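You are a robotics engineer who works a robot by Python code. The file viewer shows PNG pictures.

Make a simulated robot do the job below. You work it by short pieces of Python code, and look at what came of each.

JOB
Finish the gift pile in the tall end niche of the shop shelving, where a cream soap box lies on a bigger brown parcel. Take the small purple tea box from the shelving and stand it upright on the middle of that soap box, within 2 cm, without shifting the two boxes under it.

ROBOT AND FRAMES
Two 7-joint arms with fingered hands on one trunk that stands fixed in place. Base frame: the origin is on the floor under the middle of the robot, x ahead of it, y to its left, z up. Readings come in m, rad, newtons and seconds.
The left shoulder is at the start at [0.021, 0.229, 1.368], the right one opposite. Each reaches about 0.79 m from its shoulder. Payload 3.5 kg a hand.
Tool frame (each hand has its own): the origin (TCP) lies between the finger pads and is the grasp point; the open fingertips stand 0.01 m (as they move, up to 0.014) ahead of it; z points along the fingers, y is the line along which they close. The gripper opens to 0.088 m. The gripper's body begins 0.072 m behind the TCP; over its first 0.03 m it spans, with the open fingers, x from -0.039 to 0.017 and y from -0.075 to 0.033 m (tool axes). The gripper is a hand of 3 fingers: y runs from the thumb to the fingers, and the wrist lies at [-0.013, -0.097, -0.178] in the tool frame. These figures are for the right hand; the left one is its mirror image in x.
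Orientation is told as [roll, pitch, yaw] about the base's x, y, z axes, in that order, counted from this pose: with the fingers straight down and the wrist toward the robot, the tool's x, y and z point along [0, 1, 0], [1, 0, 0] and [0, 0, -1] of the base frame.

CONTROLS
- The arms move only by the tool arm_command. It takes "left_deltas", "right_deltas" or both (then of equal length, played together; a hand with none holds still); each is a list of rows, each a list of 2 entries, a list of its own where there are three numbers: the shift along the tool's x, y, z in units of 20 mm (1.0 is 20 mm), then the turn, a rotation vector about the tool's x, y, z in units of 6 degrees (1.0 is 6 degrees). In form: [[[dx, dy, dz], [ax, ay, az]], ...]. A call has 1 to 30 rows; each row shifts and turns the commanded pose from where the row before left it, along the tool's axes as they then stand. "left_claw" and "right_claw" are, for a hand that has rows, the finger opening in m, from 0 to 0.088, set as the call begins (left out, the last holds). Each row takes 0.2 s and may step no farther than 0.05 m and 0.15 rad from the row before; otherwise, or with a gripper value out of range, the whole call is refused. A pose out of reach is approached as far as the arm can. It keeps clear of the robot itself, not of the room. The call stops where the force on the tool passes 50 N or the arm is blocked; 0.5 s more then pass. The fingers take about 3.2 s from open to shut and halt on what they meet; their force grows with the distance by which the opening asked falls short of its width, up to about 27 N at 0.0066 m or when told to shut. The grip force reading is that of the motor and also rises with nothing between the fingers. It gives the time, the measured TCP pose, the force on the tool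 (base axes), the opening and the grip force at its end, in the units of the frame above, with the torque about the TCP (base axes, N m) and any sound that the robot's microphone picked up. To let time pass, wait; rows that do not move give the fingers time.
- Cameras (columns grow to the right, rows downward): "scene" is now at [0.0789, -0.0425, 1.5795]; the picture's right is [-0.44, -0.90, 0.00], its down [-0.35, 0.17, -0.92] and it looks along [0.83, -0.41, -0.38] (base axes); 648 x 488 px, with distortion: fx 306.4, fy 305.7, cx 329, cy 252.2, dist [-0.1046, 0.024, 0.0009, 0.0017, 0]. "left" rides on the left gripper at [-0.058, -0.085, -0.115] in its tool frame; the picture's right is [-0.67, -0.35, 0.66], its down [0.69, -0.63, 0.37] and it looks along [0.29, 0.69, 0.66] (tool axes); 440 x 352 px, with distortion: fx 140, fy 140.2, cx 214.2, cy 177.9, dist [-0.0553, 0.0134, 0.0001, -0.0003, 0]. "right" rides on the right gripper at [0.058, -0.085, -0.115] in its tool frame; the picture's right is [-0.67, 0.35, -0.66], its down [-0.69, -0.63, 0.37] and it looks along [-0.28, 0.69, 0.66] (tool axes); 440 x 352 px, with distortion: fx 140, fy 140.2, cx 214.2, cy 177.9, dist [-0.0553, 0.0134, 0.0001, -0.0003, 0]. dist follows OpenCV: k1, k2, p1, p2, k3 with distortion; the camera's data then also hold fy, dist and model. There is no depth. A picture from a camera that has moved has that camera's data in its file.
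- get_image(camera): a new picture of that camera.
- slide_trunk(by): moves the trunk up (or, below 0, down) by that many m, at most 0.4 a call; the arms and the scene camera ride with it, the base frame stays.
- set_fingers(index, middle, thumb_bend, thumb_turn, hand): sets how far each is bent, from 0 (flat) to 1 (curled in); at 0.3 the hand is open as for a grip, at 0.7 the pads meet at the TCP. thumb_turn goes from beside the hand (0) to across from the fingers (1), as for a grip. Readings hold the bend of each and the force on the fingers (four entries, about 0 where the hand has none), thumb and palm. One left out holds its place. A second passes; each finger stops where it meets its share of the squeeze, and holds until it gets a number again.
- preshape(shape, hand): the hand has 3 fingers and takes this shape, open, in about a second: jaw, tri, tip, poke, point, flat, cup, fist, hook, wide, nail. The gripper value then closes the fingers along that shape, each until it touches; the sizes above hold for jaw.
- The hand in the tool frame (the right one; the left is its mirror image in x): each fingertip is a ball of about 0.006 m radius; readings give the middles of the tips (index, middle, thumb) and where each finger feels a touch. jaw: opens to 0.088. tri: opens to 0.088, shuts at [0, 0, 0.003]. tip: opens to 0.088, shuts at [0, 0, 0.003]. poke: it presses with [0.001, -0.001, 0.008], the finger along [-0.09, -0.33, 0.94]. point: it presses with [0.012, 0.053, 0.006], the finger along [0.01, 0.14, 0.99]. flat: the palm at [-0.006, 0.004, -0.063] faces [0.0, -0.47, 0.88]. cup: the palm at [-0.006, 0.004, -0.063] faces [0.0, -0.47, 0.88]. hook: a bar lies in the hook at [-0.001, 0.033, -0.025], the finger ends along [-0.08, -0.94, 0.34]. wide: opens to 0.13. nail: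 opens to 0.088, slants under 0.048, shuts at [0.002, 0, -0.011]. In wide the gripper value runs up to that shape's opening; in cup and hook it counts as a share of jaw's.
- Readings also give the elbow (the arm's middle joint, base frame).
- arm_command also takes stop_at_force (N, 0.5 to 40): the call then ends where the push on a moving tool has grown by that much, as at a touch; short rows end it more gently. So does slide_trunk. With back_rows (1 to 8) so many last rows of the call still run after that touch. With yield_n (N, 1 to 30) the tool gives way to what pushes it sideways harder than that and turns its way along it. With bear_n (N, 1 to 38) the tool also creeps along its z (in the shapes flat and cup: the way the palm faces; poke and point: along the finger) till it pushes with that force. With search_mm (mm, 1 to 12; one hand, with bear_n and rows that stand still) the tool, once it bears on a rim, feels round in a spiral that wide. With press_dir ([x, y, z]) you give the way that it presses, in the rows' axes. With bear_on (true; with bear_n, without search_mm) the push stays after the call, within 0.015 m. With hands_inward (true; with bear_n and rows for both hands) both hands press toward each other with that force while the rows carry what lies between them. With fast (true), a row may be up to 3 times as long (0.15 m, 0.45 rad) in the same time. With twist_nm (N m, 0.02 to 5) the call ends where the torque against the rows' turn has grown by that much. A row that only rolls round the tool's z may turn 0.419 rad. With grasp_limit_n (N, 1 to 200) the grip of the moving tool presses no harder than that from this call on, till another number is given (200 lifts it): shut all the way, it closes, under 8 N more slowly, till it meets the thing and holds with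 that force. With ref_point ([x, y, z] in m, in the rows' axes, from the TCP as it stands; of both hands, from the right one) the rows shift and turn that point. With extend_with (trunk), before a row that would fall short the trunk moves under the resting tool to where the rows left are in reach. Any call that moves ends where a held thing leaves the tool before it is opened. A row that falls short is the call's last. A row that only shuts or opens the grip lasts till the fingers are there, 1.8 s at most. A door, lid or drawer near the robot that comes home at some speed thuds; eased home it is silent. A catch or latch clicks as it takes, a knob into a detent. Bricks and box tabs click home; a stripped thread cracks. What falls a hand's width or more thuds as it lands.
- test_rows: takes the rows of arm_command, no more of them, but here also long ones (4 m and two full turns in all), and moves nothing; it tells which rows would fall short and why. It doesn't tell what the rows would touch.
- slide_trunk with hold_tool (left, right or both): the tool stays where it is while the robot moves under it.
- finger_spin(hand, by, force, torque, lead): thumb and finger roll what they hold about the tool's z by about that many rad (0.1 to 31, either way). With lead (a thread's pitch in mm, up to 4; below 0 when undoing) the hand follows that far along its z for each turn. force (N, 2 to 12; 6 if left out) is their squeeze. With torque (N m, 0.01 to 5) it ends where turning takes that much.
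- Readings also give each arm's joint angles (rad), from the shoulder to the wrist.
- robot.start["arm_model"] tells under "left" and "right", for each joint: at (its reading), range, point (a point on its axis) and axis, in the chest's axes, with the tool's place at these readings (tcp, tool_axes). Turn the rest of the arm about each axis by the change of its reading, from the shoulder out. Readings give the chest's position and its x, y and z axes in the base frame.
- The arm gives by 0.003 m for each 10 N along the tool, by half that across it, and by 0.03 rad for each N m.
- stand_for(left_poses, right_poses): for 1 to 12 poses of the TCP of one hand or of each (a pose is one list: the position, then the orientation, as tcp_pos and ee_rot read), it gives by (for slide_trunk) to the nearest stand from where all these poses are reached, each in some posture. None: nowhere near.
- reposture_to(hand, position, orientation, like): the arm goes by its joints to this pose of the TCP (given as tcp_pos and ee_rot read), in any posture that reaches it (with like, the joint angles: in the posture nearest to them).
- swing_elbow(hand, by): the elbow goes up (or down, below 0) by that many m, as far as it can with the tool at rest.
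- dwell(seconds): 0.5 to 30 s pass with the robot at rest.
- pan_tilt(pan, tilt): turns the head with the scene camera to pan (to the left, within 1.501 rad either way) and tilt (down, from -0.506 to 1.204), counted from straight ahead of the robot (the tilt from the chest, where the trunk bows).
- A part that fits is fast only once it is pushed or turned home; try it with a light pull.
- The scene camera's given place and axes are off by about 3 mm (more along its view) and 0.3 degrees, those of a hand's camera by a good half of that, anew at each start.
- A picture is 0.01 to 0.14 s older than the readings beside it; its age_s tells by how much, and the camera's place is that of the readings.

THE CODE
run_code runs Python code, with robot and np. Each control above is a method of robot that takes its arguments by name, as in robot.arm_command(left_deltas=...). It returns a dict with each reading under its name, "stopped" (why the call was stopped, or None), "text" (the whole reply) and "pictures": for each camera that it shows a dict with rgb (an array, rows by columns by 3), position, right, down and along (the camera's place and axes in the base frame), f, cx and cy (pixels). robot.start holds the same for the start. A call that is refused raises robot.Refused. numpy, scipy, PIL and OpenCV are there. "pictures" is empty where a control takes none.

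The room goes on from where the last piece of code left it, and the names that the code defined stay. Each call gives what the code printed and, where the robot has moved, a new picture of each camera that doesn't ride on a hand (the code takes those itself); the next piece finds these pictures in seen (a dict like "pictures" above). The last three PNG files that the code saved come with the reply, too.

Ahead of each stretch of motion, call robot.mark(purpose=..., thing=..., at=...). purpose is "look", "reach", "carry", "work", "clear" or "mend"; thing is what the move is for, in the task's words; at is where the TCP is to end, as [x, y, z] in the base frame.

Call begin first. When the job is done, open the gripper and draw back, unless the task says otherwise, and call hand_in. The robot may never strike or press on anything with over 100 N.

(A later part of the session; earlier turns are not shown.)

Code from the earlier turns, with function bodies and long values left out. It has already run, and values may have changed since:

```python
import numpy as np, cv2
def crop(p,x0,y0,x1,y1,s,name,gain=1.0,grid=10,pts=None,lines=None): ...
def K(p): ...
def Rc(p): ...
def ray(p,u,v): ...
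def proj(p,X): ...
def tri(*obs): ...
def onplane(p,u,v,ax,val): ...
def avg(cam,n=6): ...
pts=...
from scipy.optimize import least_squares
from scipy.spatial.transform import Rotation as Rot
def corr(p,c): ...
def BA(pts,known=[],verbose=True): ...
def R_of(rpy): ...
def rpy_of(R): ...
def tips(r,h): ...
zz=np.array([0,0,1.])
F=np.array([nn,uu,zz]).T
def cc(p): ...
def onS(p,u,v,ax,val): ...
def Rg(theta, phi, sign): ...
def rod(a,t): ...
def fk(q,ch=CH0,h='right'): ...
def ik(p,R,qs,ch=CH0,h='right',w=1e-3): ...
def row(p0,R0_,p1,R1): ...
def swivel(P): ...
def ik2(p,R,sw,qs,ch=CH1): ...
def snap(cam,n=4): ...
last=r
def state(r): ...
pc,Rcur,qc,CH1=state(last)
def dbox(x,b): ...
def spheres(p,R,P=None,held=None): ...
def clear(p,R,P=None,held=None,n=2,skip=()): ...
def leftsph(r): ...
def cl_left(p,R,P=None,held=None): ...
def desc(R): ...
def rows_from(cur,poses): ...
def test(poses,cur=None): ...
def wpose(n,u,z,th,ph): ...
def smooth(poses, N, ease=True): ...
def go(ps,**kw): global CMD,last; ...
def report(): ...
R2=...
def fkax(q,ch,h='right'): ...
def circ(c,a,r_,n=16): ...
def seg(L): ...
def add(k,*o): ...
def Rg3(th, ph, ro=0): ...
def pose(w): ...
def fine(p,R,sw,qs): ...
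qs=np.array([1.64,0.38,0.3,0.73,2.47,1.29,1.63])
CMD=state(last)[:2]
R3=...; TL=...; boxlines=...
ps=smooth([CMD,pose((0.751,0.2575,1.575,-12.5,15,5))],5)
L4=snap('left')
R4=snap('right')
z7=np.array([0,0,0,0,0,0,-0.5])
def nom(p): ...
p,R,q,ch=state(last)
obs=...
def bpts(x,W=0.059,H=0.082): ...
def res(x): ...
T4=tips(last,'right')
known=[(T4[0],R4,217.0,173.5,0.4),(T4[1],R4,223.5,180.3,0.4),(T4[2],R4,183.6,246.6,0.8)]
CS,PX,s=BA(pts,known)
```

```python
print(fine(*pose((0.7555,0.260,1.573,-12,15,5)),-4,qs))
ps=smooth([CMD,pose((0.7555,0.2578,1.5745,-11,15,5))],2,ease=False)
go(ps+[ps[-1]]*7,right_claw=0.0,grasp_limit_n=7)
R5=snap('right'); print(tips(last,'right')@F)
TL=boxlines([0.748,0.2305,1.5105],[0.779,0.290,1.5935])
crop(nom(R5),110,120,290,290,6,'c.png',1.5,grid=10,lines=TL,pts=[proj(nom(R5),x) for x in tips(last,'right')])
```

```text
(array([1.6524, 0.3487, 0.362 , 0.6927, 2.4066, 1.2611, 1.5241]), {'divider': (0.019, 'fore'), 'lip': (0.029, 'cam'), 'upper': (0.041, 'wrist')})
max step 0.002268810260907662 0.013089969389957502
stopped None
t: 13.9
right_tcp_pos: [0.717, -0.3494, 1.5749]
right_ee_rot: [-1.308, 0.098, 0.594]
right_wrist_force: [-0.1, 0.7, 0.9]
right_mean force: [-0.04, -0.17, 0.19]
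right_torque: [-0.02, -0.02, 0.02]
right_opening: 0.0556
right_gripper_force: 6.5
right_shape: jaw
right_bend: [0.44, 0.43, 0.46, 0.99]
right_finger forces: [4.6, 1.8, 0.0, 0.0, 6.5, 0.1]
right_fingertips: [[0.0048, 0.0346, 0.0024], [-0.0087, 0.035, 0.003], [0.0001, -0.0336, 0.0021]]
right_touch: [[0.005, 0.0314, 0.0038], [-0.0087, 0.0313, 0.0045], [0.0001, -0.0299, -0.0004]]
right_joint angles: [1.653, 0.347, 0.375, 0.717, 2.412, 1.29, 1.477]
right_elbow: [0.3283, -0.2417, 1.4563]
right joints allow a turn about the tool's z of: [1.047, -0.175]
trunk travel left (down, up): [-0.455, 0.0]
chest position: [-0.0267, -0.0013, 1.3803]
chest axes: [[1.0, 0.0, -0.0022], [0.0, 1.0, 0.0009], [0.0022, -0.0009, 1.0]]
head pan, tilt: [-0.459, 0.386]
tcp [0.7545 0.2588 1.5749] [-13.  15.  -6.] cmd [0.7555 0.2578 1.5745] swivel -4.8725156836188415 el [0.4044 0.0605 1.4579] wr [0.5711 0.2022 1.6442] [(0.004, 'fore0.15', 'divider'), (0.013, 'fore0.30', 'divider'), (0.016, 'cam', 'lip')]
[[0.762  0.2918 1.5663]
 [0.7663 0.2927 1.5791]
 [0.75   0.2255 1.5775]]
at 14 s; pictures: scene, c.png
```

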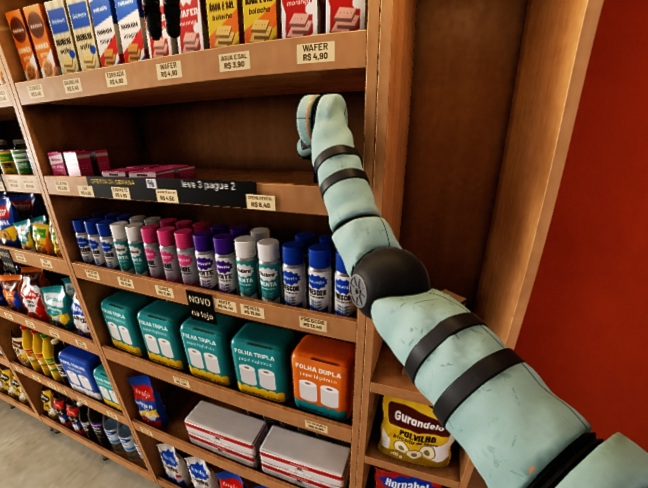

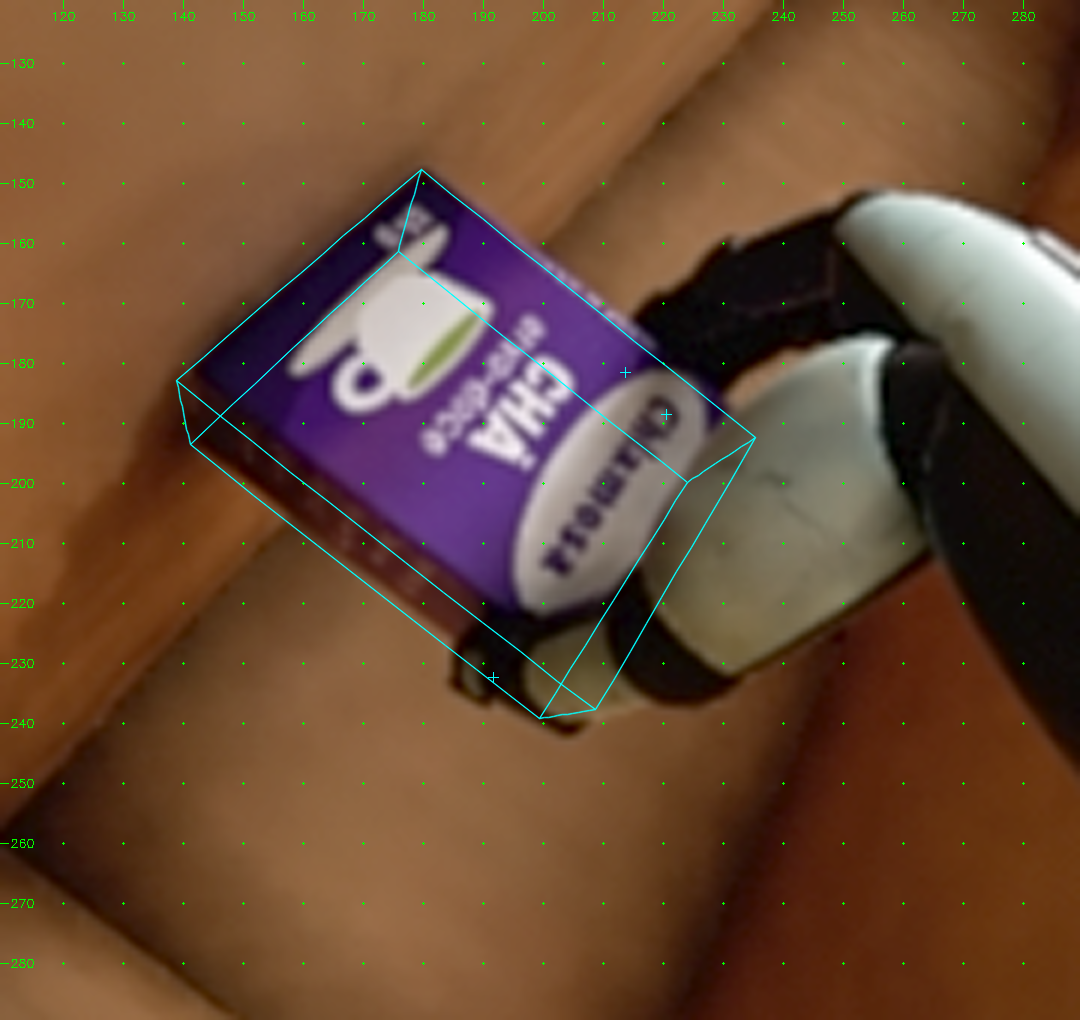

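```python
W_,H_,D_=0.0591,0.083,0.031
# reference: front face pose in view R4 ; box frame: x depth, y left, z up, origin bottom centre of front face
Tref=(F@np.array([0.7491,0.2603,1.5105]),F@rod(zz,0.0026))
def projN(p,X):
    c=(X-p['position'])@Rc(p); return cv2.projectPoints(c.reshape(-1,1,3),np.zeros(3),np.zeros(3),K(p),np.array(p['dist']))[0][:,0]
from scipy.ndimage import map_coordinates,gaussian_filter
gy,gz=np.meshgrid(np.linspace(-.027,.027,55),np.linspace(.003,.066,64)); GP=np.c_[0*gy.ravel(),gy.ravel(),gz.ravel()]
def samp(img,cam,T):
    uv=projN(cam,T[0]+GP@T[1].T); v=map_coordinates(img,[uv[:,1],uv[:,0]],order=1).reshape(gy.shape); v=v-gaussian_filter(v,8); return (v/v.std()).ravel()
def fitbox(pic,T0):
    x=np.zeros(6); cam=nom(pic)
    for sg in (2.5,1.2,0.6):
        ref=samp(gaussian_filter(R4['rgb'][:,:,1].astype(float),sg),nom(R4),Tref); img=gaussian_filter(pic['rgb'][:,:,1].astype(float),sg)
        mk=lambda x:(T0[0]+x[:3]*.001,T0[1]@Rot.from_rotvec(x[3:]*.02).as_matrix())
        s=least_squares(lambda x:samp(img,cam,mk(x))-ref,x,diff_step=None); x=s.x
    return mk(x),float(np.sqrt(np.mean(s.fun**2)))
T5,e=fitbox(R5,Tref); print(F.T@T5[0],Rot.from_matrix(F.T@T5[1]).as_euler('xyz',degrees=True),e)
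p,R,q,ch=state(last)
print('tips in box',(tips(last,'right')-T5[0])@T5[1]); print('touch in box',(p+np.array(last['right_touch'])@R.T-T5[0])@T5[1])
def BL(T): return boxlines([0,-W_/2,0],[D_,W_/2,H_],lambda x:T[0]+T[1]@x)
crop(nom(R5),125,135,245,250,8,'c.png',1.6,grid=10,lines=BL(T5));crop(nom(R5),125,135,245,250,8,'b.png',1.6,grid=10)
```

```text
[0.7479 0.2626 1.5107] [-0.7828  0.3402 -2.6714] 0.11318311097656124
tips in box [[ 0.0124  0.0291  0.056 ]
 [ 0.0166  0.03    0.0689]
 [ 0.0034 -0.0379  0.0663]]
touch in box [[ 0.0132  0.0257  0.0558]
 [ 0.0175  0.0261  0.0688]
 [ 0.0016 -0.0338  0.0667]]
at 14 s; pictures: c.png, b.png
```

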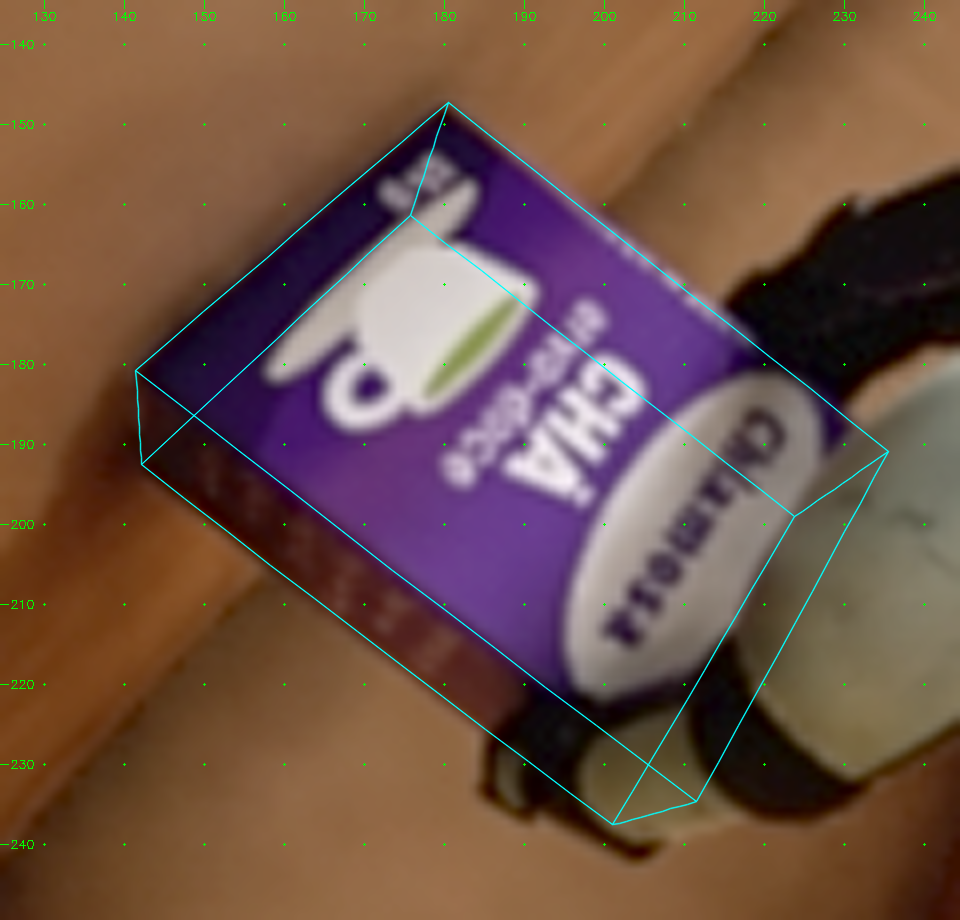

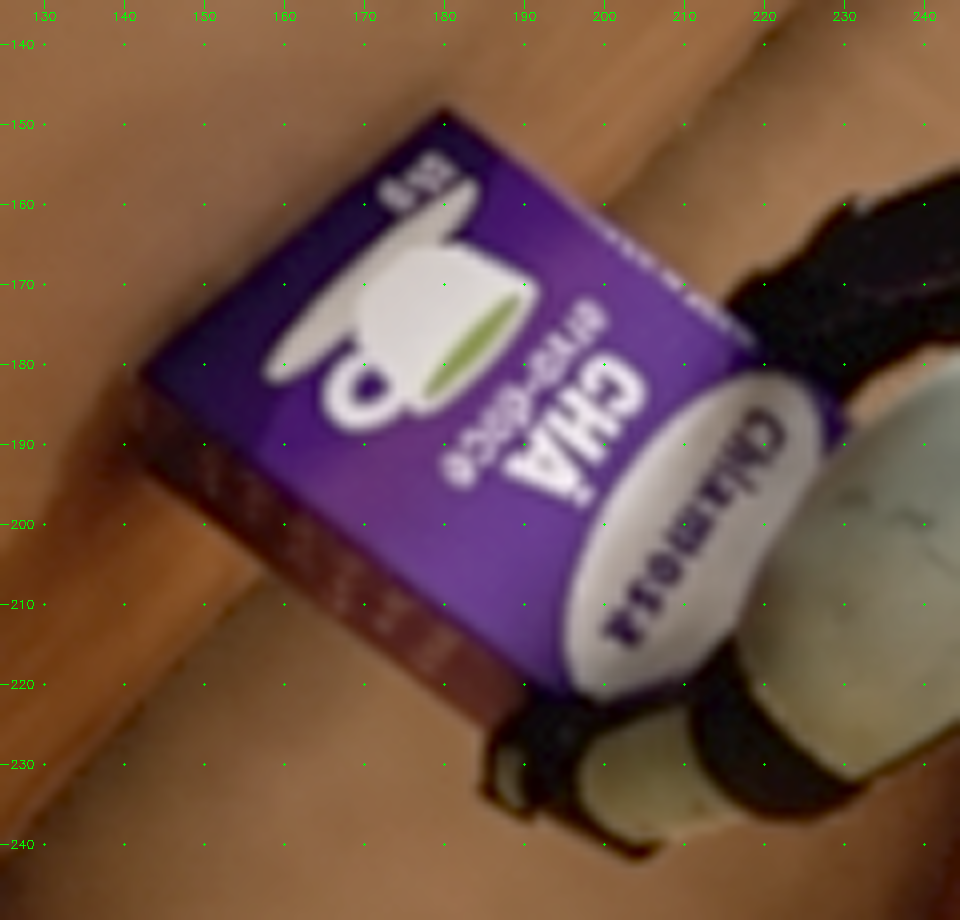

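```python
p,R,q,ch=state(last)
off=F@np.array([-0.003,-0.004,0])
TB=(R.T@(T5[0]+off-p),R.T@T5[1]); TBcam=(R.T@(T5[0]-p),R.T@T5[1])
held=[TB[0]+TB[1]@np.array([a,b,c]) for a in (0,D_) for b in (-W_/2,0,W_/2) for c in (0,H_)]
cb=TB[0]+TB[1]@np.array([D_/2,0,0]); print('bottom centre in tool',cb, F.T@(R@cb))
SC=np.array([0.737,-0.031,1.263])
for th in (-28,-36,-42):
    Rp=Rg3(th,15,5); tp=SC-F.T@(Rp@cb)
    c=[(0.748,0.259,1.586,-11.5,15,5),(0.70,0.26,1.606,-11.5,15,5),(0.62,0.252,1.619,-10,15,5),(0.55,0.215,1.619,-9,15,5),(0.515,0.12,1.605,-15,15,5),(0.528,0.015,1.57,-25,15,5),(0.62,-0.028,1.49,(th-28)/2,15,5),(0.70,tp[1],1.415,th,15,5),(tp[0]-0.002,tp[1],tp[2]+0.035,th,15,5)]
    ps=smooth([CMD]+[pose(w) for w in c],30)
    print(th,tp,min(clear(*x,held=held,n=1,skip=('shelf',))[0] for x in ps[2:]),min(cl_left(*x) for x in ps),test(ps))
    print('   ',test([pose(w) for w in c]+[pose((*tp,th,15,5)),pose((tp[0]-.05,tp[1]+.03,tp[2]+.015,th,15,5)),pose((0.56,0.0,1.45,th,15,5))]))
    for sw in (-20,0,20,40):
        q_,e=ik2(*pose((*tp,th,15,5)),sw,np.array([.58,.34,.57,1.97,2.63,1.55,1.34]),CH1); print('     ',sw,q_.round(2),clear(*fk(q_,CH1)))
```

```text
bottom centre in tool [0.0602 0.0066 0.0224] [ 0.0059 -0.0009 -0.0643]
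-28 [ 0.7312 -0.029   1.3273] (0.021, 'box0', 'lip') 0.057 every row is in reach
    every row is in reach
      -20 [0.74 0.09 0.76 1.96 2.45 1.47 1.02] [(0.045, 'finger', 'soap'), (0.047, 'thumb', 'rwall')]
      0 [0.58 0.32 0.53 1.95 2.51 1.55 1.3 ] [(0.045, 'finger', 'soap'), (0.047, 'thumb', 'rwall')]
      20 [0.47 0.57 0.34 1.95 2.6  1.6  1.58] [(0.045, 'finger', 'soap'), (0.047, 'thumb', 'rwall')]
      40 [0.39 0.85 0.16 1.94 2.71 1.6  1.88] [(0.036, 'fore0.30', 'rwall'), (0.041, 'fore0.15', 'rwall')]
-36 [ 0.7315 -0.0282  1.3273] (0.021, 'box0', 'lip') 0.057 every row is in reach
    every row is in reach
      -20 [0.77 0.06 0.72 1.91 2.26 1.4  1.19] [(0.045, 'finger', 'soap'), (0.045, 'palm', 'divider')]
      0 [0.62 0.29 0.48 1.9  2.3  1.56 1.41] [(0.045, 'finger', 'soap'), (0.045, 'palm', 'divider')]
      20 [0.52 0.55 0.28 1.9  2.38 1.68 1.64] [(0.045, 'finger', 'soap'), (0.045, 'palm', 'divider')]
      40 [0.47 0.82 0.09 1.89 2.51 1.74 1.9 ] [(0.045, 'finger', 'soap'), (0.045, 'palm', 'divider')]
-42 [ 0.7318 -0.0277  1.3273] (0.021, 'box0', 'lip') 0.057 every row is in reach
    every row is in reach
      -20 [0.79 0.05 0.69 1.86 2.11 1.37 1.31] [(0.038, 'palm', 'divider'), (0.045, 'finger', 'soap')]
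      0 [0.65 0.28 0.45 1.85 2.15 1.57 1.49] [(0.038, 'palm', 'divider'), (0.045, 'finger', 'soap')]
      20 [0.56 0.53 0.24 1.85 2.23 1.73 1.68] [(0.038, 'palm', 'divider'), (0.045, 'finger', 'soap')]
      40 [0.53 0.8  0.03 1.84 2.36 1.84 1.91] [(0.038, 'palm', 'divider'), (0.045, 'finger', 'soap')]
at 14 s; pictures: scene
```

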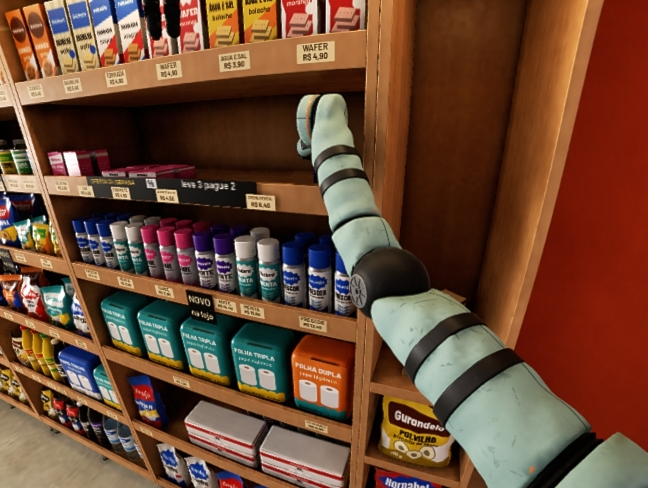

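```python
th=-38; tp=SC-F.T@(Rg3(th,15,5)@cb)
robot.mark(purpose='carry',thing='small purple tea box',at=[float(x) for x in F@tp])
c1=[(0.749,0.259,1.586,-11.5,15,5),(0.71,0.26,1.604,-11.5,15,5),(0.645,0.255,1.619,-10.5,15,5)]
ps=smooth([CMD]+[pose(w) for w in c1],9); print([clear(*x,held=held,n=1,skip=('shelf',))[0] for x in ps])
go(ps)
R6=snap('right'); p,R,q,ch=state(last)
T6,e=fitbox(R6,(p+R@TBcam[0],R@TBcam[1])); print(F.T@T6[0],Rot.from_matrix(F.T@T6[1]).as_euler('xyz',degrees=True),e, R.T@(T6[0]-p)-TBcam[0])
crop(nom(R6),0,0,440,352,3,'c.png',1.3,grid=40,lines=BL(T6))
```

```text
[(0.016, 'wrist', 'divider'), (0.019, 'wrist', 'divider'), (0.017, 'wrist', 'upper'), (0.021, 'neck', 'upper'), (0.019, 'neck', 'upper'), (0.022, 'neck', 'upper'), (0.03, 'neck', 'upper'), (0.034, 'palm2', 'upper'), (0.035, 'palm2', 'upper')]
max step 0.018682211496119358 0.005727701866239756
stopped None
t: 16.1
right_tcp_pos: [0.6378, -0.2715, 1.6189]
right_ee_rot: [-1.304, 0.096, 0.602]
right_wrist_force: [-0.4, -0.4, 0.0]
right_torque: [0.05, 0.01, -0.04]
right_opening: 0.0553
right_gripper_force: 7.5
right_shape: jaw
right_bend: [0.44, 0.44, 0.46, 0.99]
right_finger forces: [4.5, 2.2, 0.1, 0.1, 6.6, 0.0]
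right_fingertips: [[0.0048, 0.0346, 0.0024], [-0.0091, 0.0352, 0.0041], [0.0001, -0.0336, 0.0021]]
right_touch: [[0.0056, 0.0309, 0.0039], [-0.0098, 0.0318, 0.0034], [-0.0005, -0.0307, -0.0004]]
right_joint angles: [1.611, 0.246, 0.215, 1.154, 2.229, 1.81, 1.309]
right_elbow: [0.3306, -0.2144, 1.4334]
right joints allow a turn about the tool's z of: [1.222, -0.698]
trunk travel left (down, up): [-0.455, 0.0]
chest position: [-0.0266, -0.0008, 1.3799]
chest axes: [[1.0, 0.0, -0.0023], [0.0, 1.0, 0.0006], [0.0023, -0.0006, 1.0]]
head pan, tilt: [-0.459, 0.386]
tcp [0.6434 0.258  1.6189] [-12.  15.  -6.] cmd [0.645 0.255 1.619] swivel 5.982375176676148 el [0.385  0.0838 1.4358] wr [0.4592 0.2008 1.6876] [(0.035, 'palm2', 'upper'), (0.037, 'palm', 'upper'), (0.043, 'neck', 'upper')]
[0.6344 0.2623 1.5541] [-0.7806  0.944  -2.8437] 0.24212460670434507 [ 0.0012 -0.0001 -0.0019]
at 16 s; pictures: scene, c.png
```

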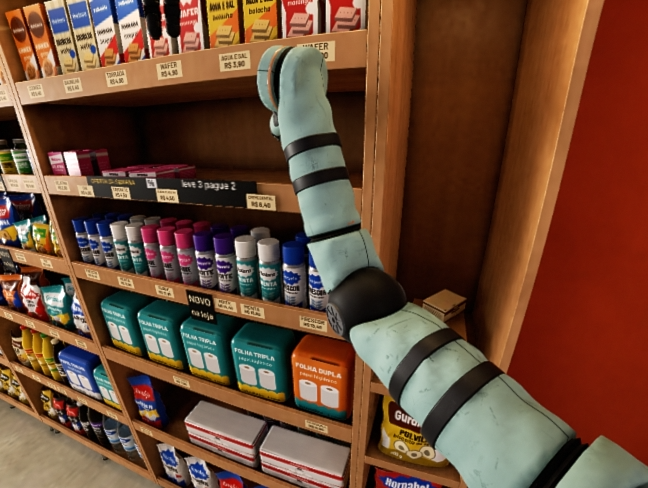

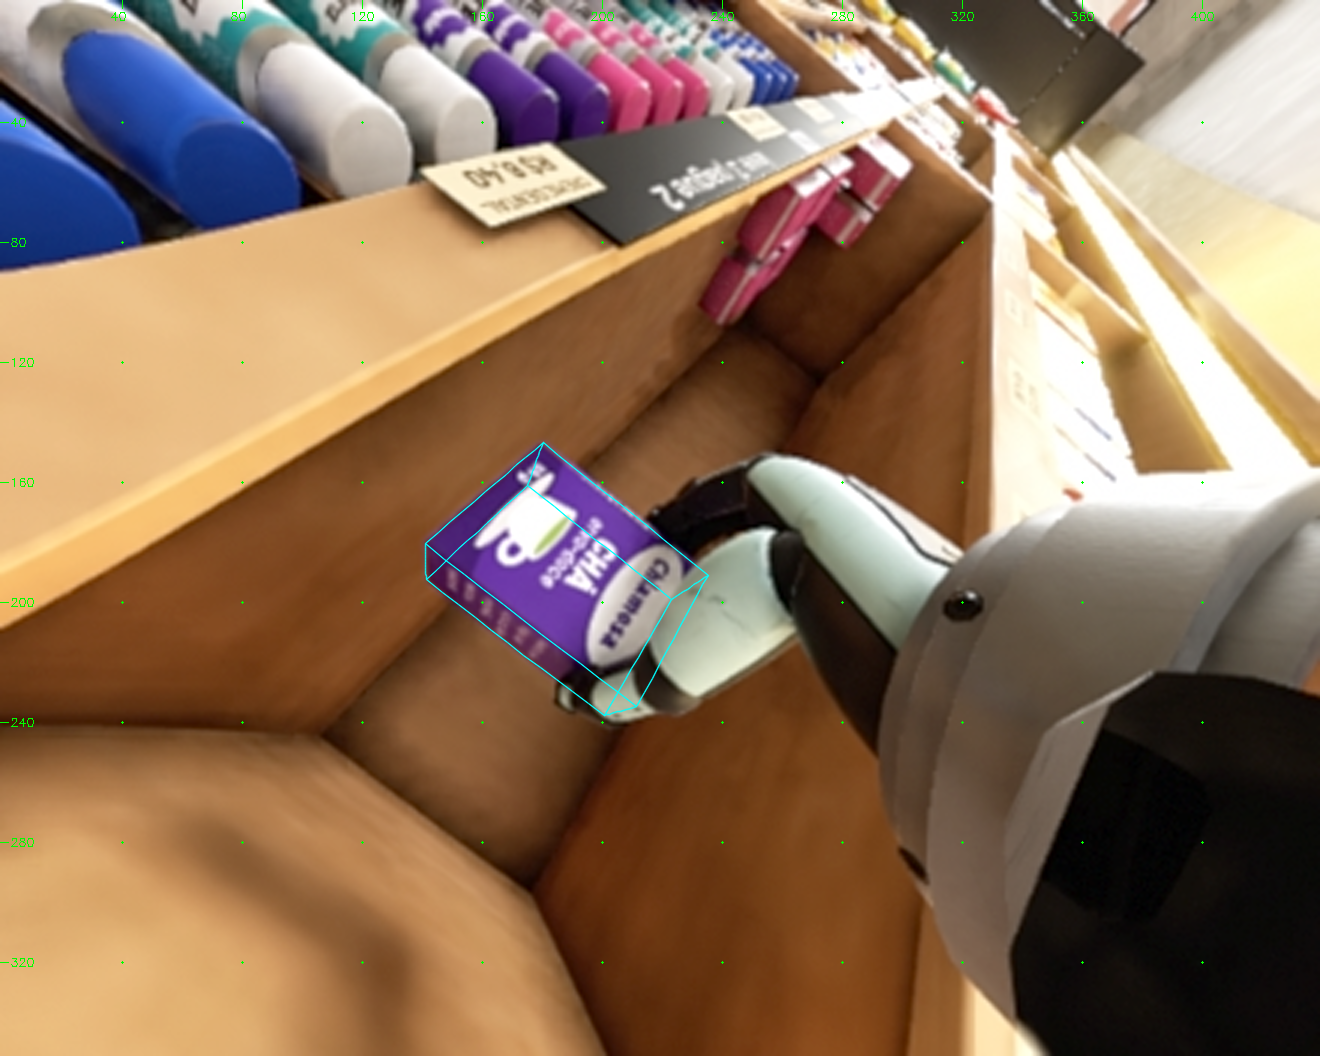

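```python
c2=[(0.595,0.247,1.621,-10,15,5),(0.542,0.208,1.619,-9,15,5),(0.515,0.12,1.605,-15,15,5),(0.528,0.015,1.57,-25,15,5),(0.62,-0.03,1.49,-33,15,5),(0.70,-0.03,1.415,th,15,5),(tp[0]-0.002,tp[1],tp[2]+0.033,th,15,5)]
ps=smooth([CMD]+[pose(w) for w in c2],28)
t=test(ps+[pose((*tp,th,15,5))]); print(min(clear(*x,held=held,n=1,skip=('shelf',))[0] for x in ps),t)
if t.startswith('every'):
    go(ps)
    S7=snap('scene');L7=snap('left');R7=snap('right'); p,R,q,ch=state(last)
    T7,e=fitbox(R7,(p+R@TBcam[0],R@TBcam[1])); print(F.T@T7[0],Rot.from_matrix(F.T@T7[1]).as_euler('xyz',degrees=True),e, R.T@(T7[0]-p)-TBcam[0])
    SL=seg([PX['soap '+k] for k in 'LBRFL'])
    crop(cc(R7),60,60,260,260,5,'c.png',1.3,grid=10,pts=[proj(cc(R7),PX['soap '+k]) for k in 'LBRF'])
    crop(cc(S7),380,190,540,360,6,'a.png',1.4,lines=BL((p+R@TB[0],R@TB[1])))
    crop(cc(L7),335,20,440,150,8,'b.png',1.4,lines=BL((p+R@TB[0],R@TB[1])))
```

```text
(0.022, 'box10', 'lip') every row is in reach
max step 0.027243128214673 0.038423986982056305
stopped None
t: 22.1
right_tcp_pos: [0.4957, -0.5324, 1.3625]
right_ee_rot: [-1.312, 0.096, 0.127]
right_wrist_force: [0.2, 0.4, 0.4]
right_torque: [0.03, 0.01, -0.01]
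right_opening: 0.0555
right_gripper_force: 6.8
right_shape: jaw
right_bend: [0.44, 0.44, 0.45, 0.99]
right_finger forces: [4.8, 2.5, 0.0, 0.0, 7.3, 0.1]
right_fingertips: [[0.0048, 0.0346, 0.0024], [-0.0097, 0.0356, 0.0026], [0.0001, -0.0336, 0.0021]]
right_touch: [[0.0051, 0.031, 0.0036], [-0.0089, 0.031, 0.0032], [-0.0006, -0.03, -0.0003]]
right_joint angles: [0.728, 0.279, 0.503, 1.908, 2.189, 1.662, 1.299]
right_elbow: [0.2448, -0.3078, 1.1915]
right joints allow a turn about the tool's z of: [1.047, -5.061]
trunk travel left (down, up): [-0.455, 0.0]
chest position: [-0.0286, -0.0019, 1.3795]
chest axes: [[1.0, 0.0, -0.0018], [0.0, 1.0, 0.0014], [0.0018, -0.0014, 1.0]]
head pan, tilt: [-0.459, 0.386]
tcp [ 0.7269 -0.0271  1.3625] [-39.  15.  -6.] cmd [ 0.7296 -0.028   1.3603] swivel -3.4991725505094435 el [ 0.3895 -0.0471  1.1883] wr [0.5365 0.0038 1.43  ] [(0.042, 'palm', 'divider'), (0.045, 'fing2', 'divider'), (0.054, 'thumb', 'rwall')]
[ 0.7239 -0.0222  1.2986] [ -0.7787  -0.5511 -29.6565] 0.21387216257602762 [-0.0006 -0.0007  0.0014]
at 22 s; pictures: scene, c.png, a.png, b.png
```

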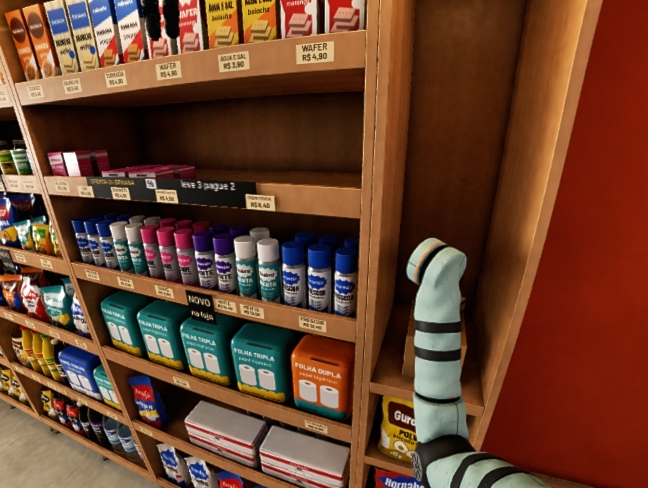

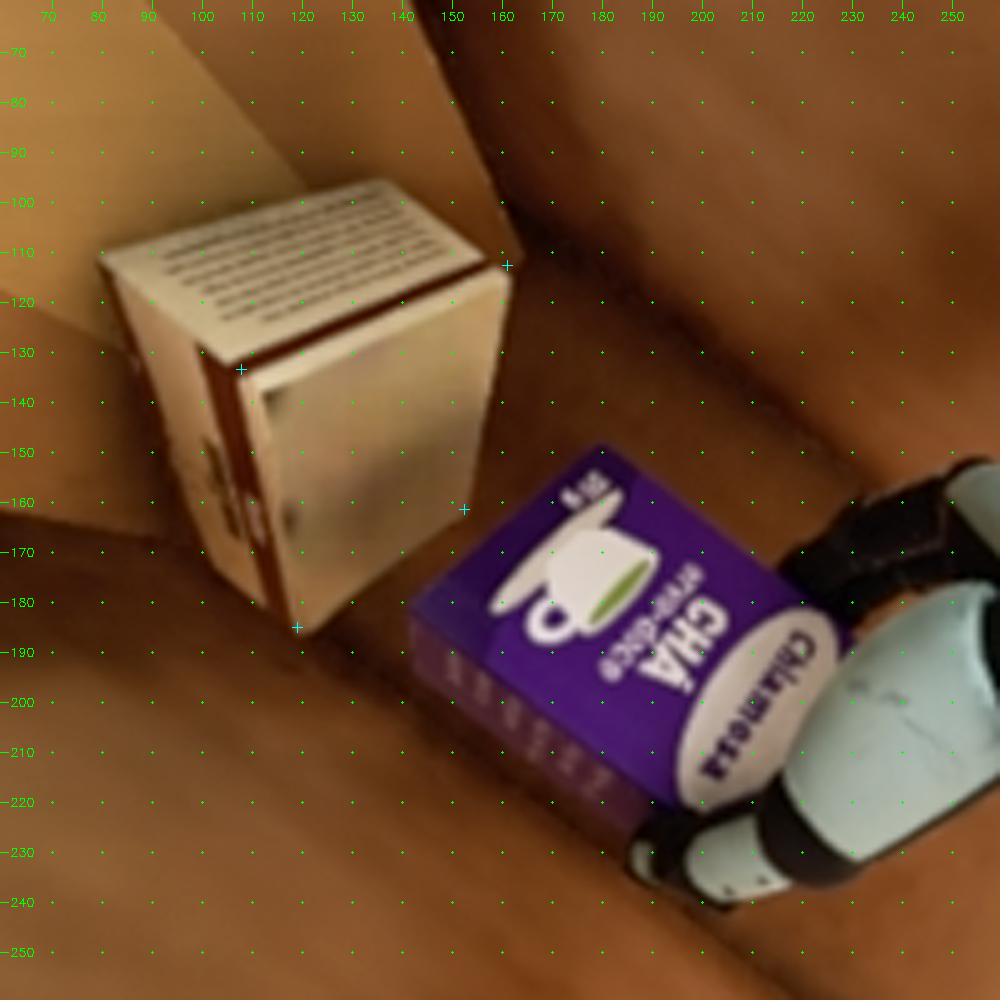

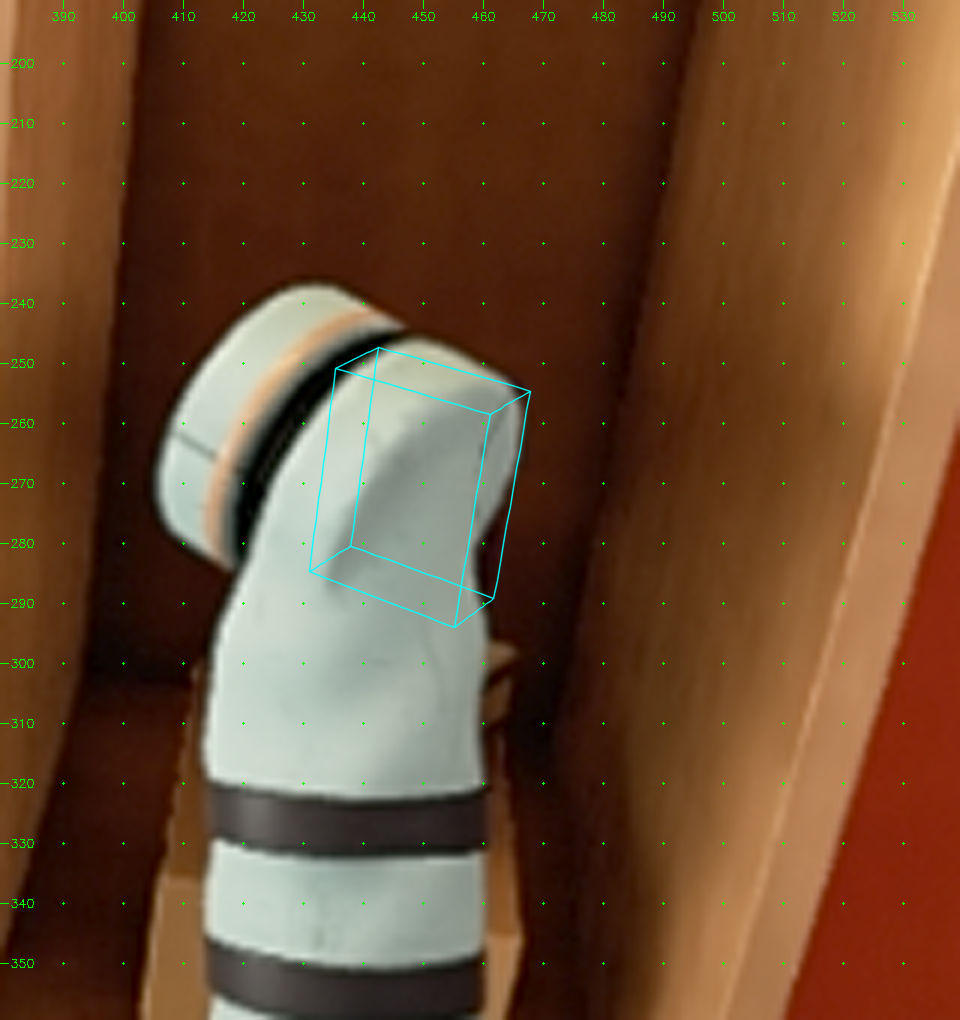

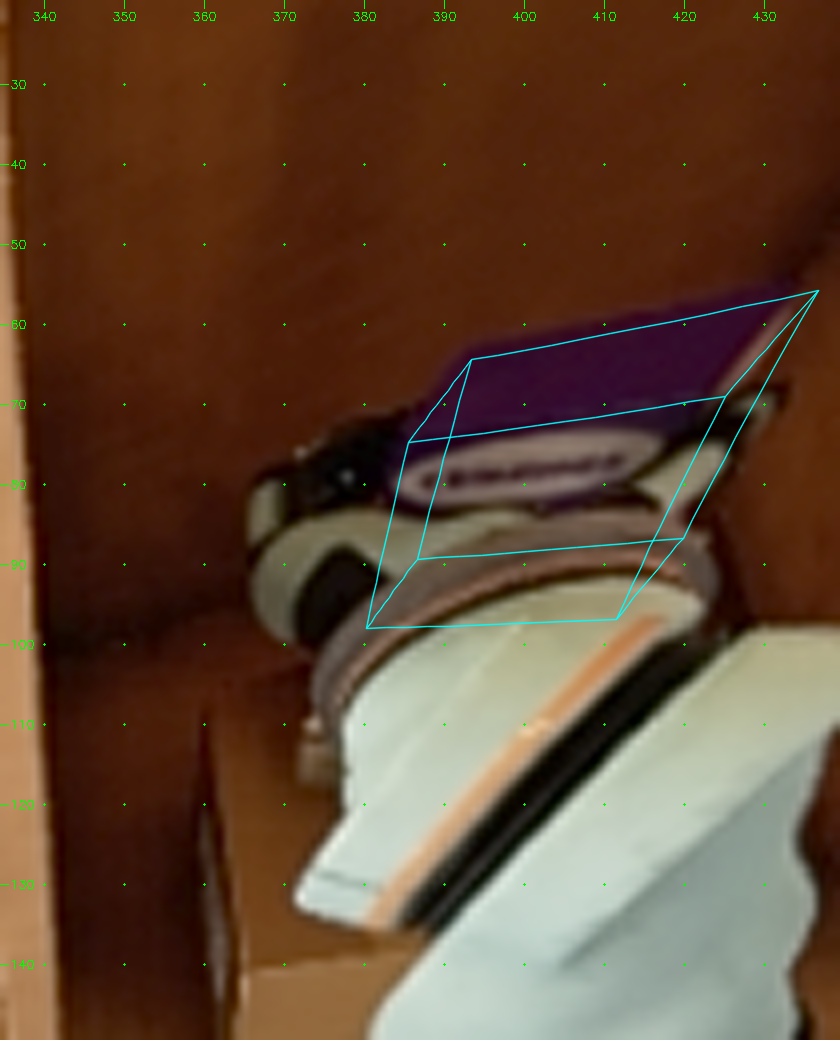

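```python
so={'L':(162,116),'B':(152.5,162),'R':(120.5,186.5),'F':(111,138)}
for k,(u,v) in so.items():
    X,e=tri(*[(cc(p_),a,b) for p_,a,b in pts['soap '+k] if p_['cam']!='scene'],*[(cc(R7),u,v)]*3); print(k,F.T@X,e)
for z in (1.262,1.265,1.268):
    C=np.array([onS(R7,*so[k],2,z) for k in 'LBRF']); print(z,C.mean(0),np.linalg.norm(C-np.roll(C,-1,0),axis=1),np.degrees(np.arctan2(*(C[1]-C[0]+C[2]-C[3])[1::-1])))
p,R,q,ch=state(last)
print('box bottom centre',F.T@(p+R@cb),'by nominal cam',F.T@(T7[0]+T7[1]@[D_/2,0,0]),'tilt',Rot.from_matrix(F.T@R@TB[1]).as_euler('xyz',degrees=True))
```

```text
L [0.7159 0.0161 1.2667] [0.0014, 0.0027, 0.0025, 0.0014, 0.0014, 0.0014]
B [ 0.7906 -0.0333  1.2647] [0.0005, 0.0018, 0.0018, 0.0003, 0.0003, 0.0003]
R [ 0.7541 -0.0789  1.2678] [0.0005, 0.0013, 0.0004, 0.0004, 0.0004]
F [ 0.682  -0.0304  1.2674] [0.0015, 0.0012, 0.0018, 0.0012, 0.0012, 0.0012]
1.262 [ 0.7459 -0.0333  1.262 ] [0.0888 0.0589 0.0933 0.0618] -34.38051227695804
1.265 [ 0.7396 -0.0327  1.265 ] [0.0855 0.0568 0.0899 0.0596] -34.38051227695802
1.268 [ 0.7332 -0.0322  1.268 ] [0.0823 0.0546 0.0865 0.0573] -34.38051227695803
box bottom centre [ 0.7321 -0.0306  1.2983] by nominal cam [ 0.7373 -0.0299  1.2987] tilt [ -0.7027   0.0978 -29.406 ]
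at 22 s; pictures: none, as the robot has not moved
```

```python
p0,Rc0=CMD
ax=(R@TB[1])[:,0]; Rn=rod(ax,np.radians(0.6))@Rc0
pn=p0+Rc0@cb-Rn@cb+F@np.array([0.003,-0.0013,0])
ps=[((p0+pn)/2-0.008*zz,rod(ax,np.radians(0.3))@Rc0)]+[(pn-d*zz,Rn) for d in [0.016,0.022,0.026,0.028]+list(np.arange(0.029,0.0385,0.001))]
go(ps,stop_at_force=1.5)
R8=snap('right'); p,R,q,ch=state(last)
T8,e=fitbox(R8,(p+R@TBcam[0],R@TBcam[1])); print(F.T@(T8[0]+T8[1]@[D_/2,0,0]),Rot.from_matrix(F.T@T8[1]).as_euler('xyz',degrees=True),e, R.T@(T8[0]-p)-TBcam[0])
crop(cc(R8),80,90,260,260,6,'c.png',1.4,grid=10)
```

```text
max step 0.008167287610749698 0.005235987755982994
stopped stopped in row 10 (right hand): the force on the tool changed by as much as was asked; the commanded pose now lies on the row's line, as far along as the tool got
t: 24.9
right_tcp_pos: [0.4971, -0.5361, 1.329]
right_ee_rot: [-1.307, 0.083, 0.127]
right_wrist_force: [-0.2, -0.7, 0.5]
right_torque: [-0.02, -0.01, 0.0]
right_opening: 0.0557
right_gripper_force: 7.2
right_shape: jaw
right_bend: [0.44, 0.44, 0.45, 1.0]
right_finger forces: [4.8, 2.5, 0.0, 0.0, 7.4, 0.0]
right_fingertips: [[0.0048, 0.0346, 0.0024], [-0.0097, 0.0356, 0.0026], [0.0001, -0.0336, 0.0021]]
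right_touch: [[0.0054, 0.0313, 0.0054], [-0.009, 0.0304, 0.0037], [-0.0016, -0.03, -0.0001]]
right_joint angles: [0.656, 0.237, 0.517, 1.911, 2.234, 1.552, 1.374]
right_elbow: [0.2285, -0.302, 1.1709]
right joints allow a turn about the tool's z of: [0.873, -5.061]
trunk travel left (down, up): [-0.455, 0.0]
chest position: [-0.0288, -0.0019, 1.3795]
chest axes: [[1.0, 0.0, -0.0017], [0.0, 1.0, 0.0014], [0.0017, -0.0014, 1.0]]
head pan, tilt: [-0.459, 0.386]
stopped in row 10 (right hand): the force on the tool changed by as much as was asked; the commanded pose now lies on the row's line, as far along as the tool got
tcp [ 0.7305 -0.0287  1.329 ] [-39.  15.  -5.] cmd [ 0.7323 -0.0299  1.3223] swivel -4.191289426841394 el [ 0.3726 -0.0542  1.1691] wr [0.5384 0.0009 1.3973] [(0.044, 'palm', 'divider'), (0.047, 'fing2', 'divider'), (0.047, 'finger', 'soap')]
[ 0.7387 -0.0309  1.2663] [  0.0681  -0.8615 -29.7403] 0.2204576568402082 [-0.0009 -0.0025 -0.0005]
at 25 s; pictures: scene, c.png
```

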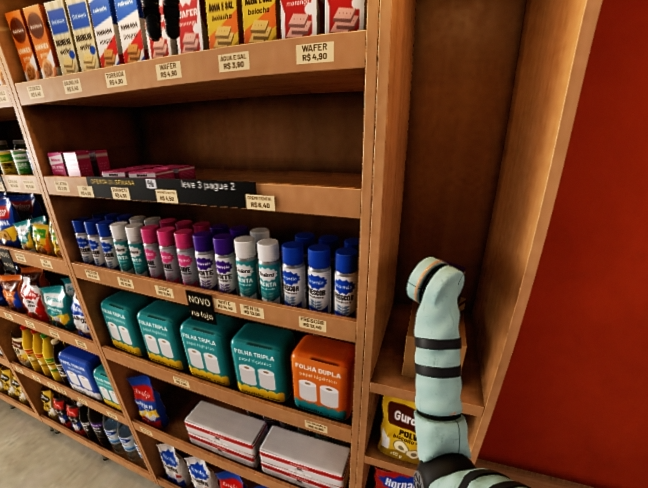

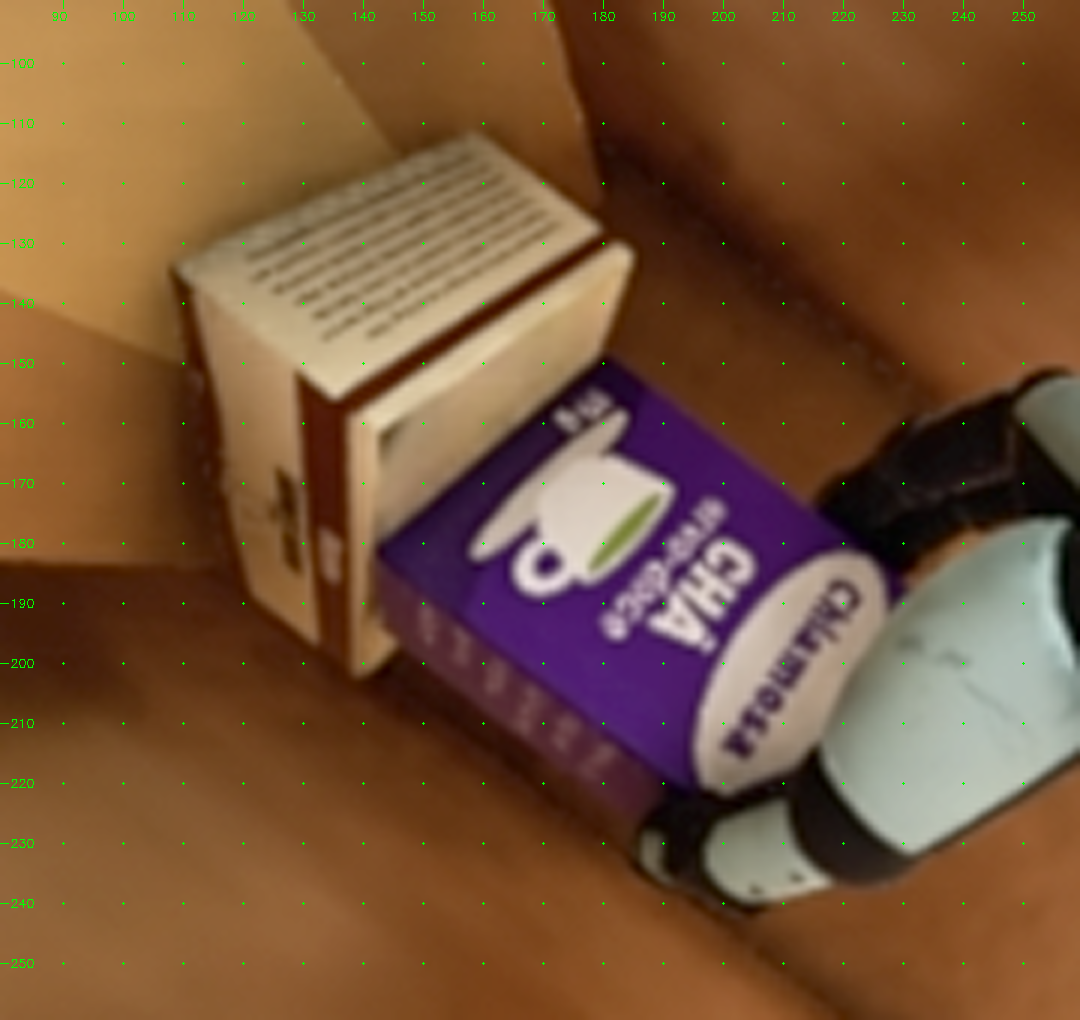

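```python
p,R,q,ch=state(last); CMD=(p,R); a=F.T@p
outp=[(F@(a+[-0.026,0.013,0.016]),R),(F@(a+[-0.065,0.016,0.05]),R),(F@np.array([0.60,-0.02,1.44]),rod(zz,0.04)@R),(F@np.array([0.56,-0.02,1.50]),rod(zz,0.08)@R)]
robot.mark(purpose='clear',thing='small purple tea box',at=[float(x) for x in outp[-1][0]])
go([CMD],right_claw=0.088)
R9=snap('right'); p,R,q,ch=state(last)
T9,e=fitbox(R9,T8); print(F.T@(T9[0]+T9[1]@[D_/2,0,0]),Rot.from_matrix(F.T@T9[1]).as_euler('xyz',degrees=True),e)
print('tips in box',(tips(last,'right')-T9[0])@T9[1])
ps=smooth([CMD]+outp,14); print(min(clear(*x,n=1)[0] for x in ps),test(ps))
crop(cc(R9),80,90,260,260,6,'c.png',1.4,grid=10)
```

```text
max step 0.0 0.0
stopped None
t: 26.6
right_tcp_pos: [0.4971, -0.5372, 1.3309]
right_ee_rot: [-1.307, 0.083, 0.127]
right_wrist_force: [0.3, 0.4, 1.0]
right_mean force: [-0.08, -0.02, 0.09]
right_torque: [-0.01, -0.02, 0.02]
right_opening: 0.0834
right_gripper_force: 0.0
right_shape: jaw
right_bend: [0.3, 0.3, 0.33, 0.98]
right_finger forces: [0.0, 0.0, 0.0, 0.1, 0.0, 0.1]
right_fingertips: [[0.0045, 0.05, 0.0025], [-0.0103, 0.051, 0.0027], [0.0005, -0.0501, 0.0014]]
right_joint angles: [0.658, 0.239, 0.518, 1.908, 2.238, 1.55, 1.374]
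right_elbow: [0.2272, -0.2986, 1.1718]
right joints allow a turn about the tool's z of: [0.873, -5.061]
trunk travel left (down, up): [-0.455, 0.0]
chest position: [-0.0287, -0.0019, 1.3795]
chest axes: [[1.0, 0.0, -0.0017], [0.0, 1.0, 0.0014], [0.0017, -0.0014, 1.0]]
head pan, tilt: [-0.459, 0.386]
tcp [ 0.7313 -0.0295  1.3309] [-39.  15.  -5.] cmd [ 0.7305 -0.0287  1.329 ] swivel -4.189719905672804 el [ 0.3733 -0.0541  1.1697] wr [0.5393 0.0008 1.3978] [(0.045, 'palm', 'divider'), (0.048, 'fing2', 'divider'), (0.049, 'finger', 'soap')]
[ 0.7391 -0.0316  1.2666] [  0.2283  -0.4657 -29.1247] 0.2072978083689416
tips in box [[ 0.0169  0.0469  0.055 ]
 [ 0.0213  0.0485  0.0691]
 [ 0.0019 -0.0513  0.0679]]
(0.028, 'palm', 'divider') every row is in reach
at 27 s; pictures: scene, c.png
```

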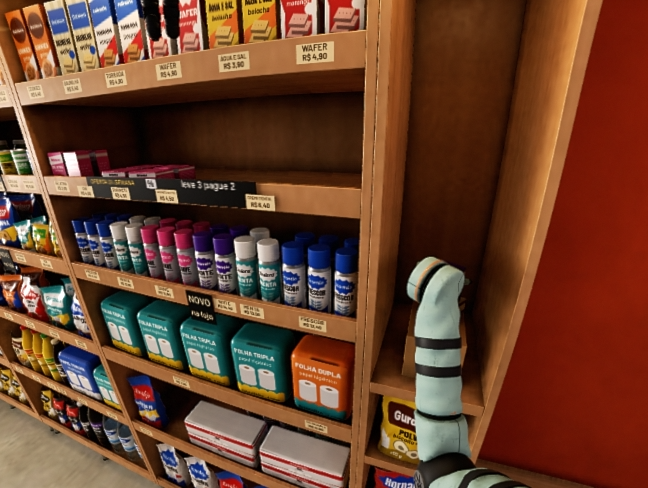

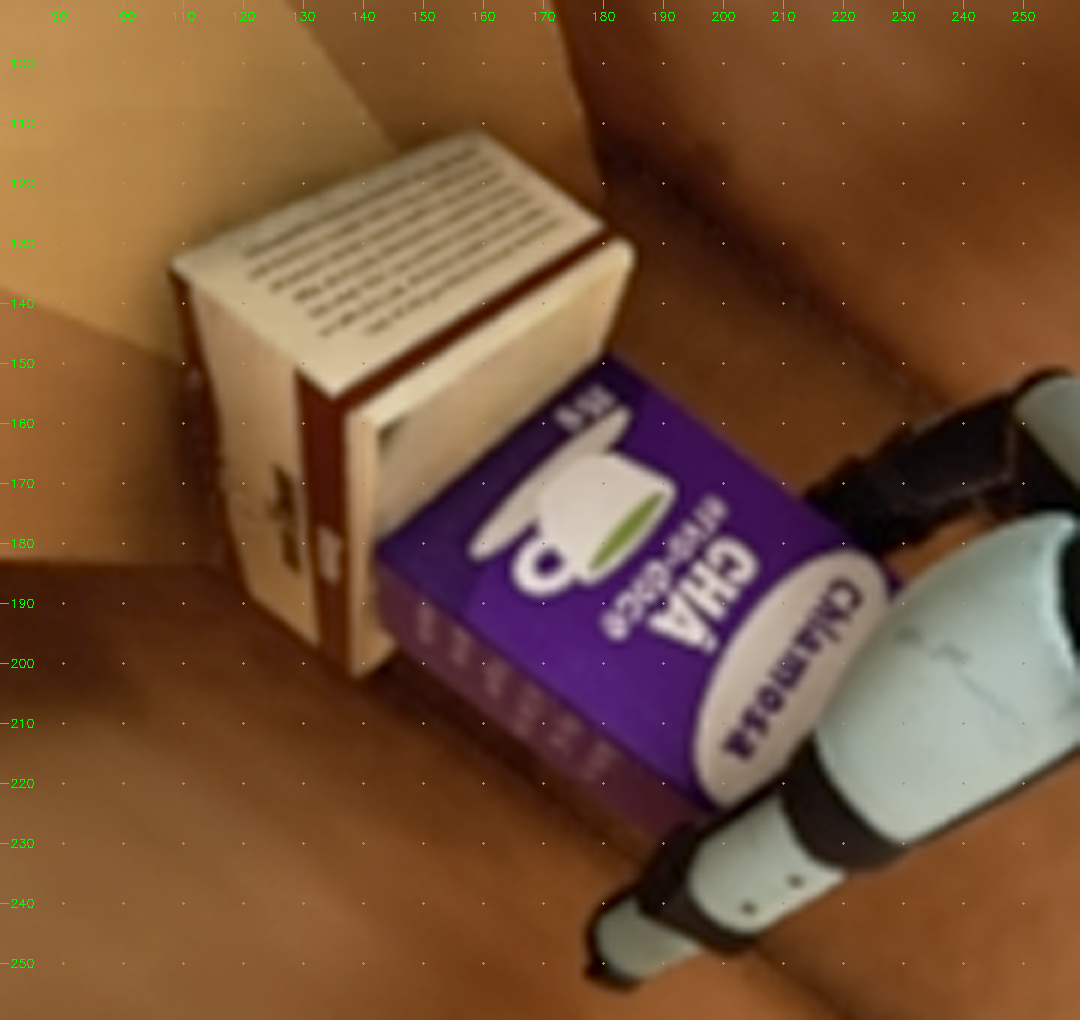

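```python
go(ps)
SA=snap('scene');LA=snap('left');RA=snap('right')
ref=[PX[k] for k in PX if k.split()[0] in('soap','parcel')]
crop(cc(RA),0,0,300,300,3,'c.png',1.3,grid=20,pts=[proj(cc(RA),x) for x in ref])
crop(cc(SA),380,240,520,400,6,'a.png',1.4,pts=[proj(cc(SA),x) for x in ref])
crop(cc(LA),335,40,440,170,8,'b.png',1.4,pts=[proj(cc(LA),x) for x in ref])
```

```text
max step 0.02096597430711395 0.012031598693204687
stopped None
t: 29.8
right_tcp_pos: [0.3826, -0.4098, 1.5019]
right_ee_rot: [-1.305, 0.083, 0.208]
right_wrist_force: [0.5, 0.9, 0.2]
right_torque: [0.04, 0.03, 0.0]
right_opening: 0.0834
right_gripper_force: 0.0
right_shape: jaw
right_bend: [0.3, 0.3, 0.33, 0.98]
right_finger forces: [0.1, 0.0, 0.0, 0.0, 0.0, 0.0]
right_fingertips: [[0.0045, 0.05, 0.0025], [-0.0103, 0.051, 0.0027], [0.0005, -0.0501, 0.0014]]
right_joint angles: [1.18, 0.08, 0.429, 2.314, 1.344, 2.487, 0.335]
right_elbow: [0.3125, -0.209, 1.292]
right joints allow a turn about the tool's z of: [2.618, -1.047]
trunk travel left (down, up): [-0.455, 0.0]
chest position: [-0.0286, -0.0006, 1.3796]
chest axes: [[1.0, 0.0, -0.0017], [0.0, 1.0, 0.0007], [0.0017, -0.0007, 1.0]]
head pan, tilt: [-0.459, 0.386]
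tcp [ 0.5603 -0.0201  1.5019] [-34.  15.  -5.] cmd [ 0.56 -0.02  1.5 ] swivel -12.892049080123567 el [0.3703 0.0713 1.2915] wr [ 0.3667 -0.0046  1.5687] [(0.046, 'fing2', 'divider'), (0.066, 'finger', 'divider'), (0.073, 'thumb', 'rwall')]
at 30 s; pictures: scene, c.png, a.png, b.png
```

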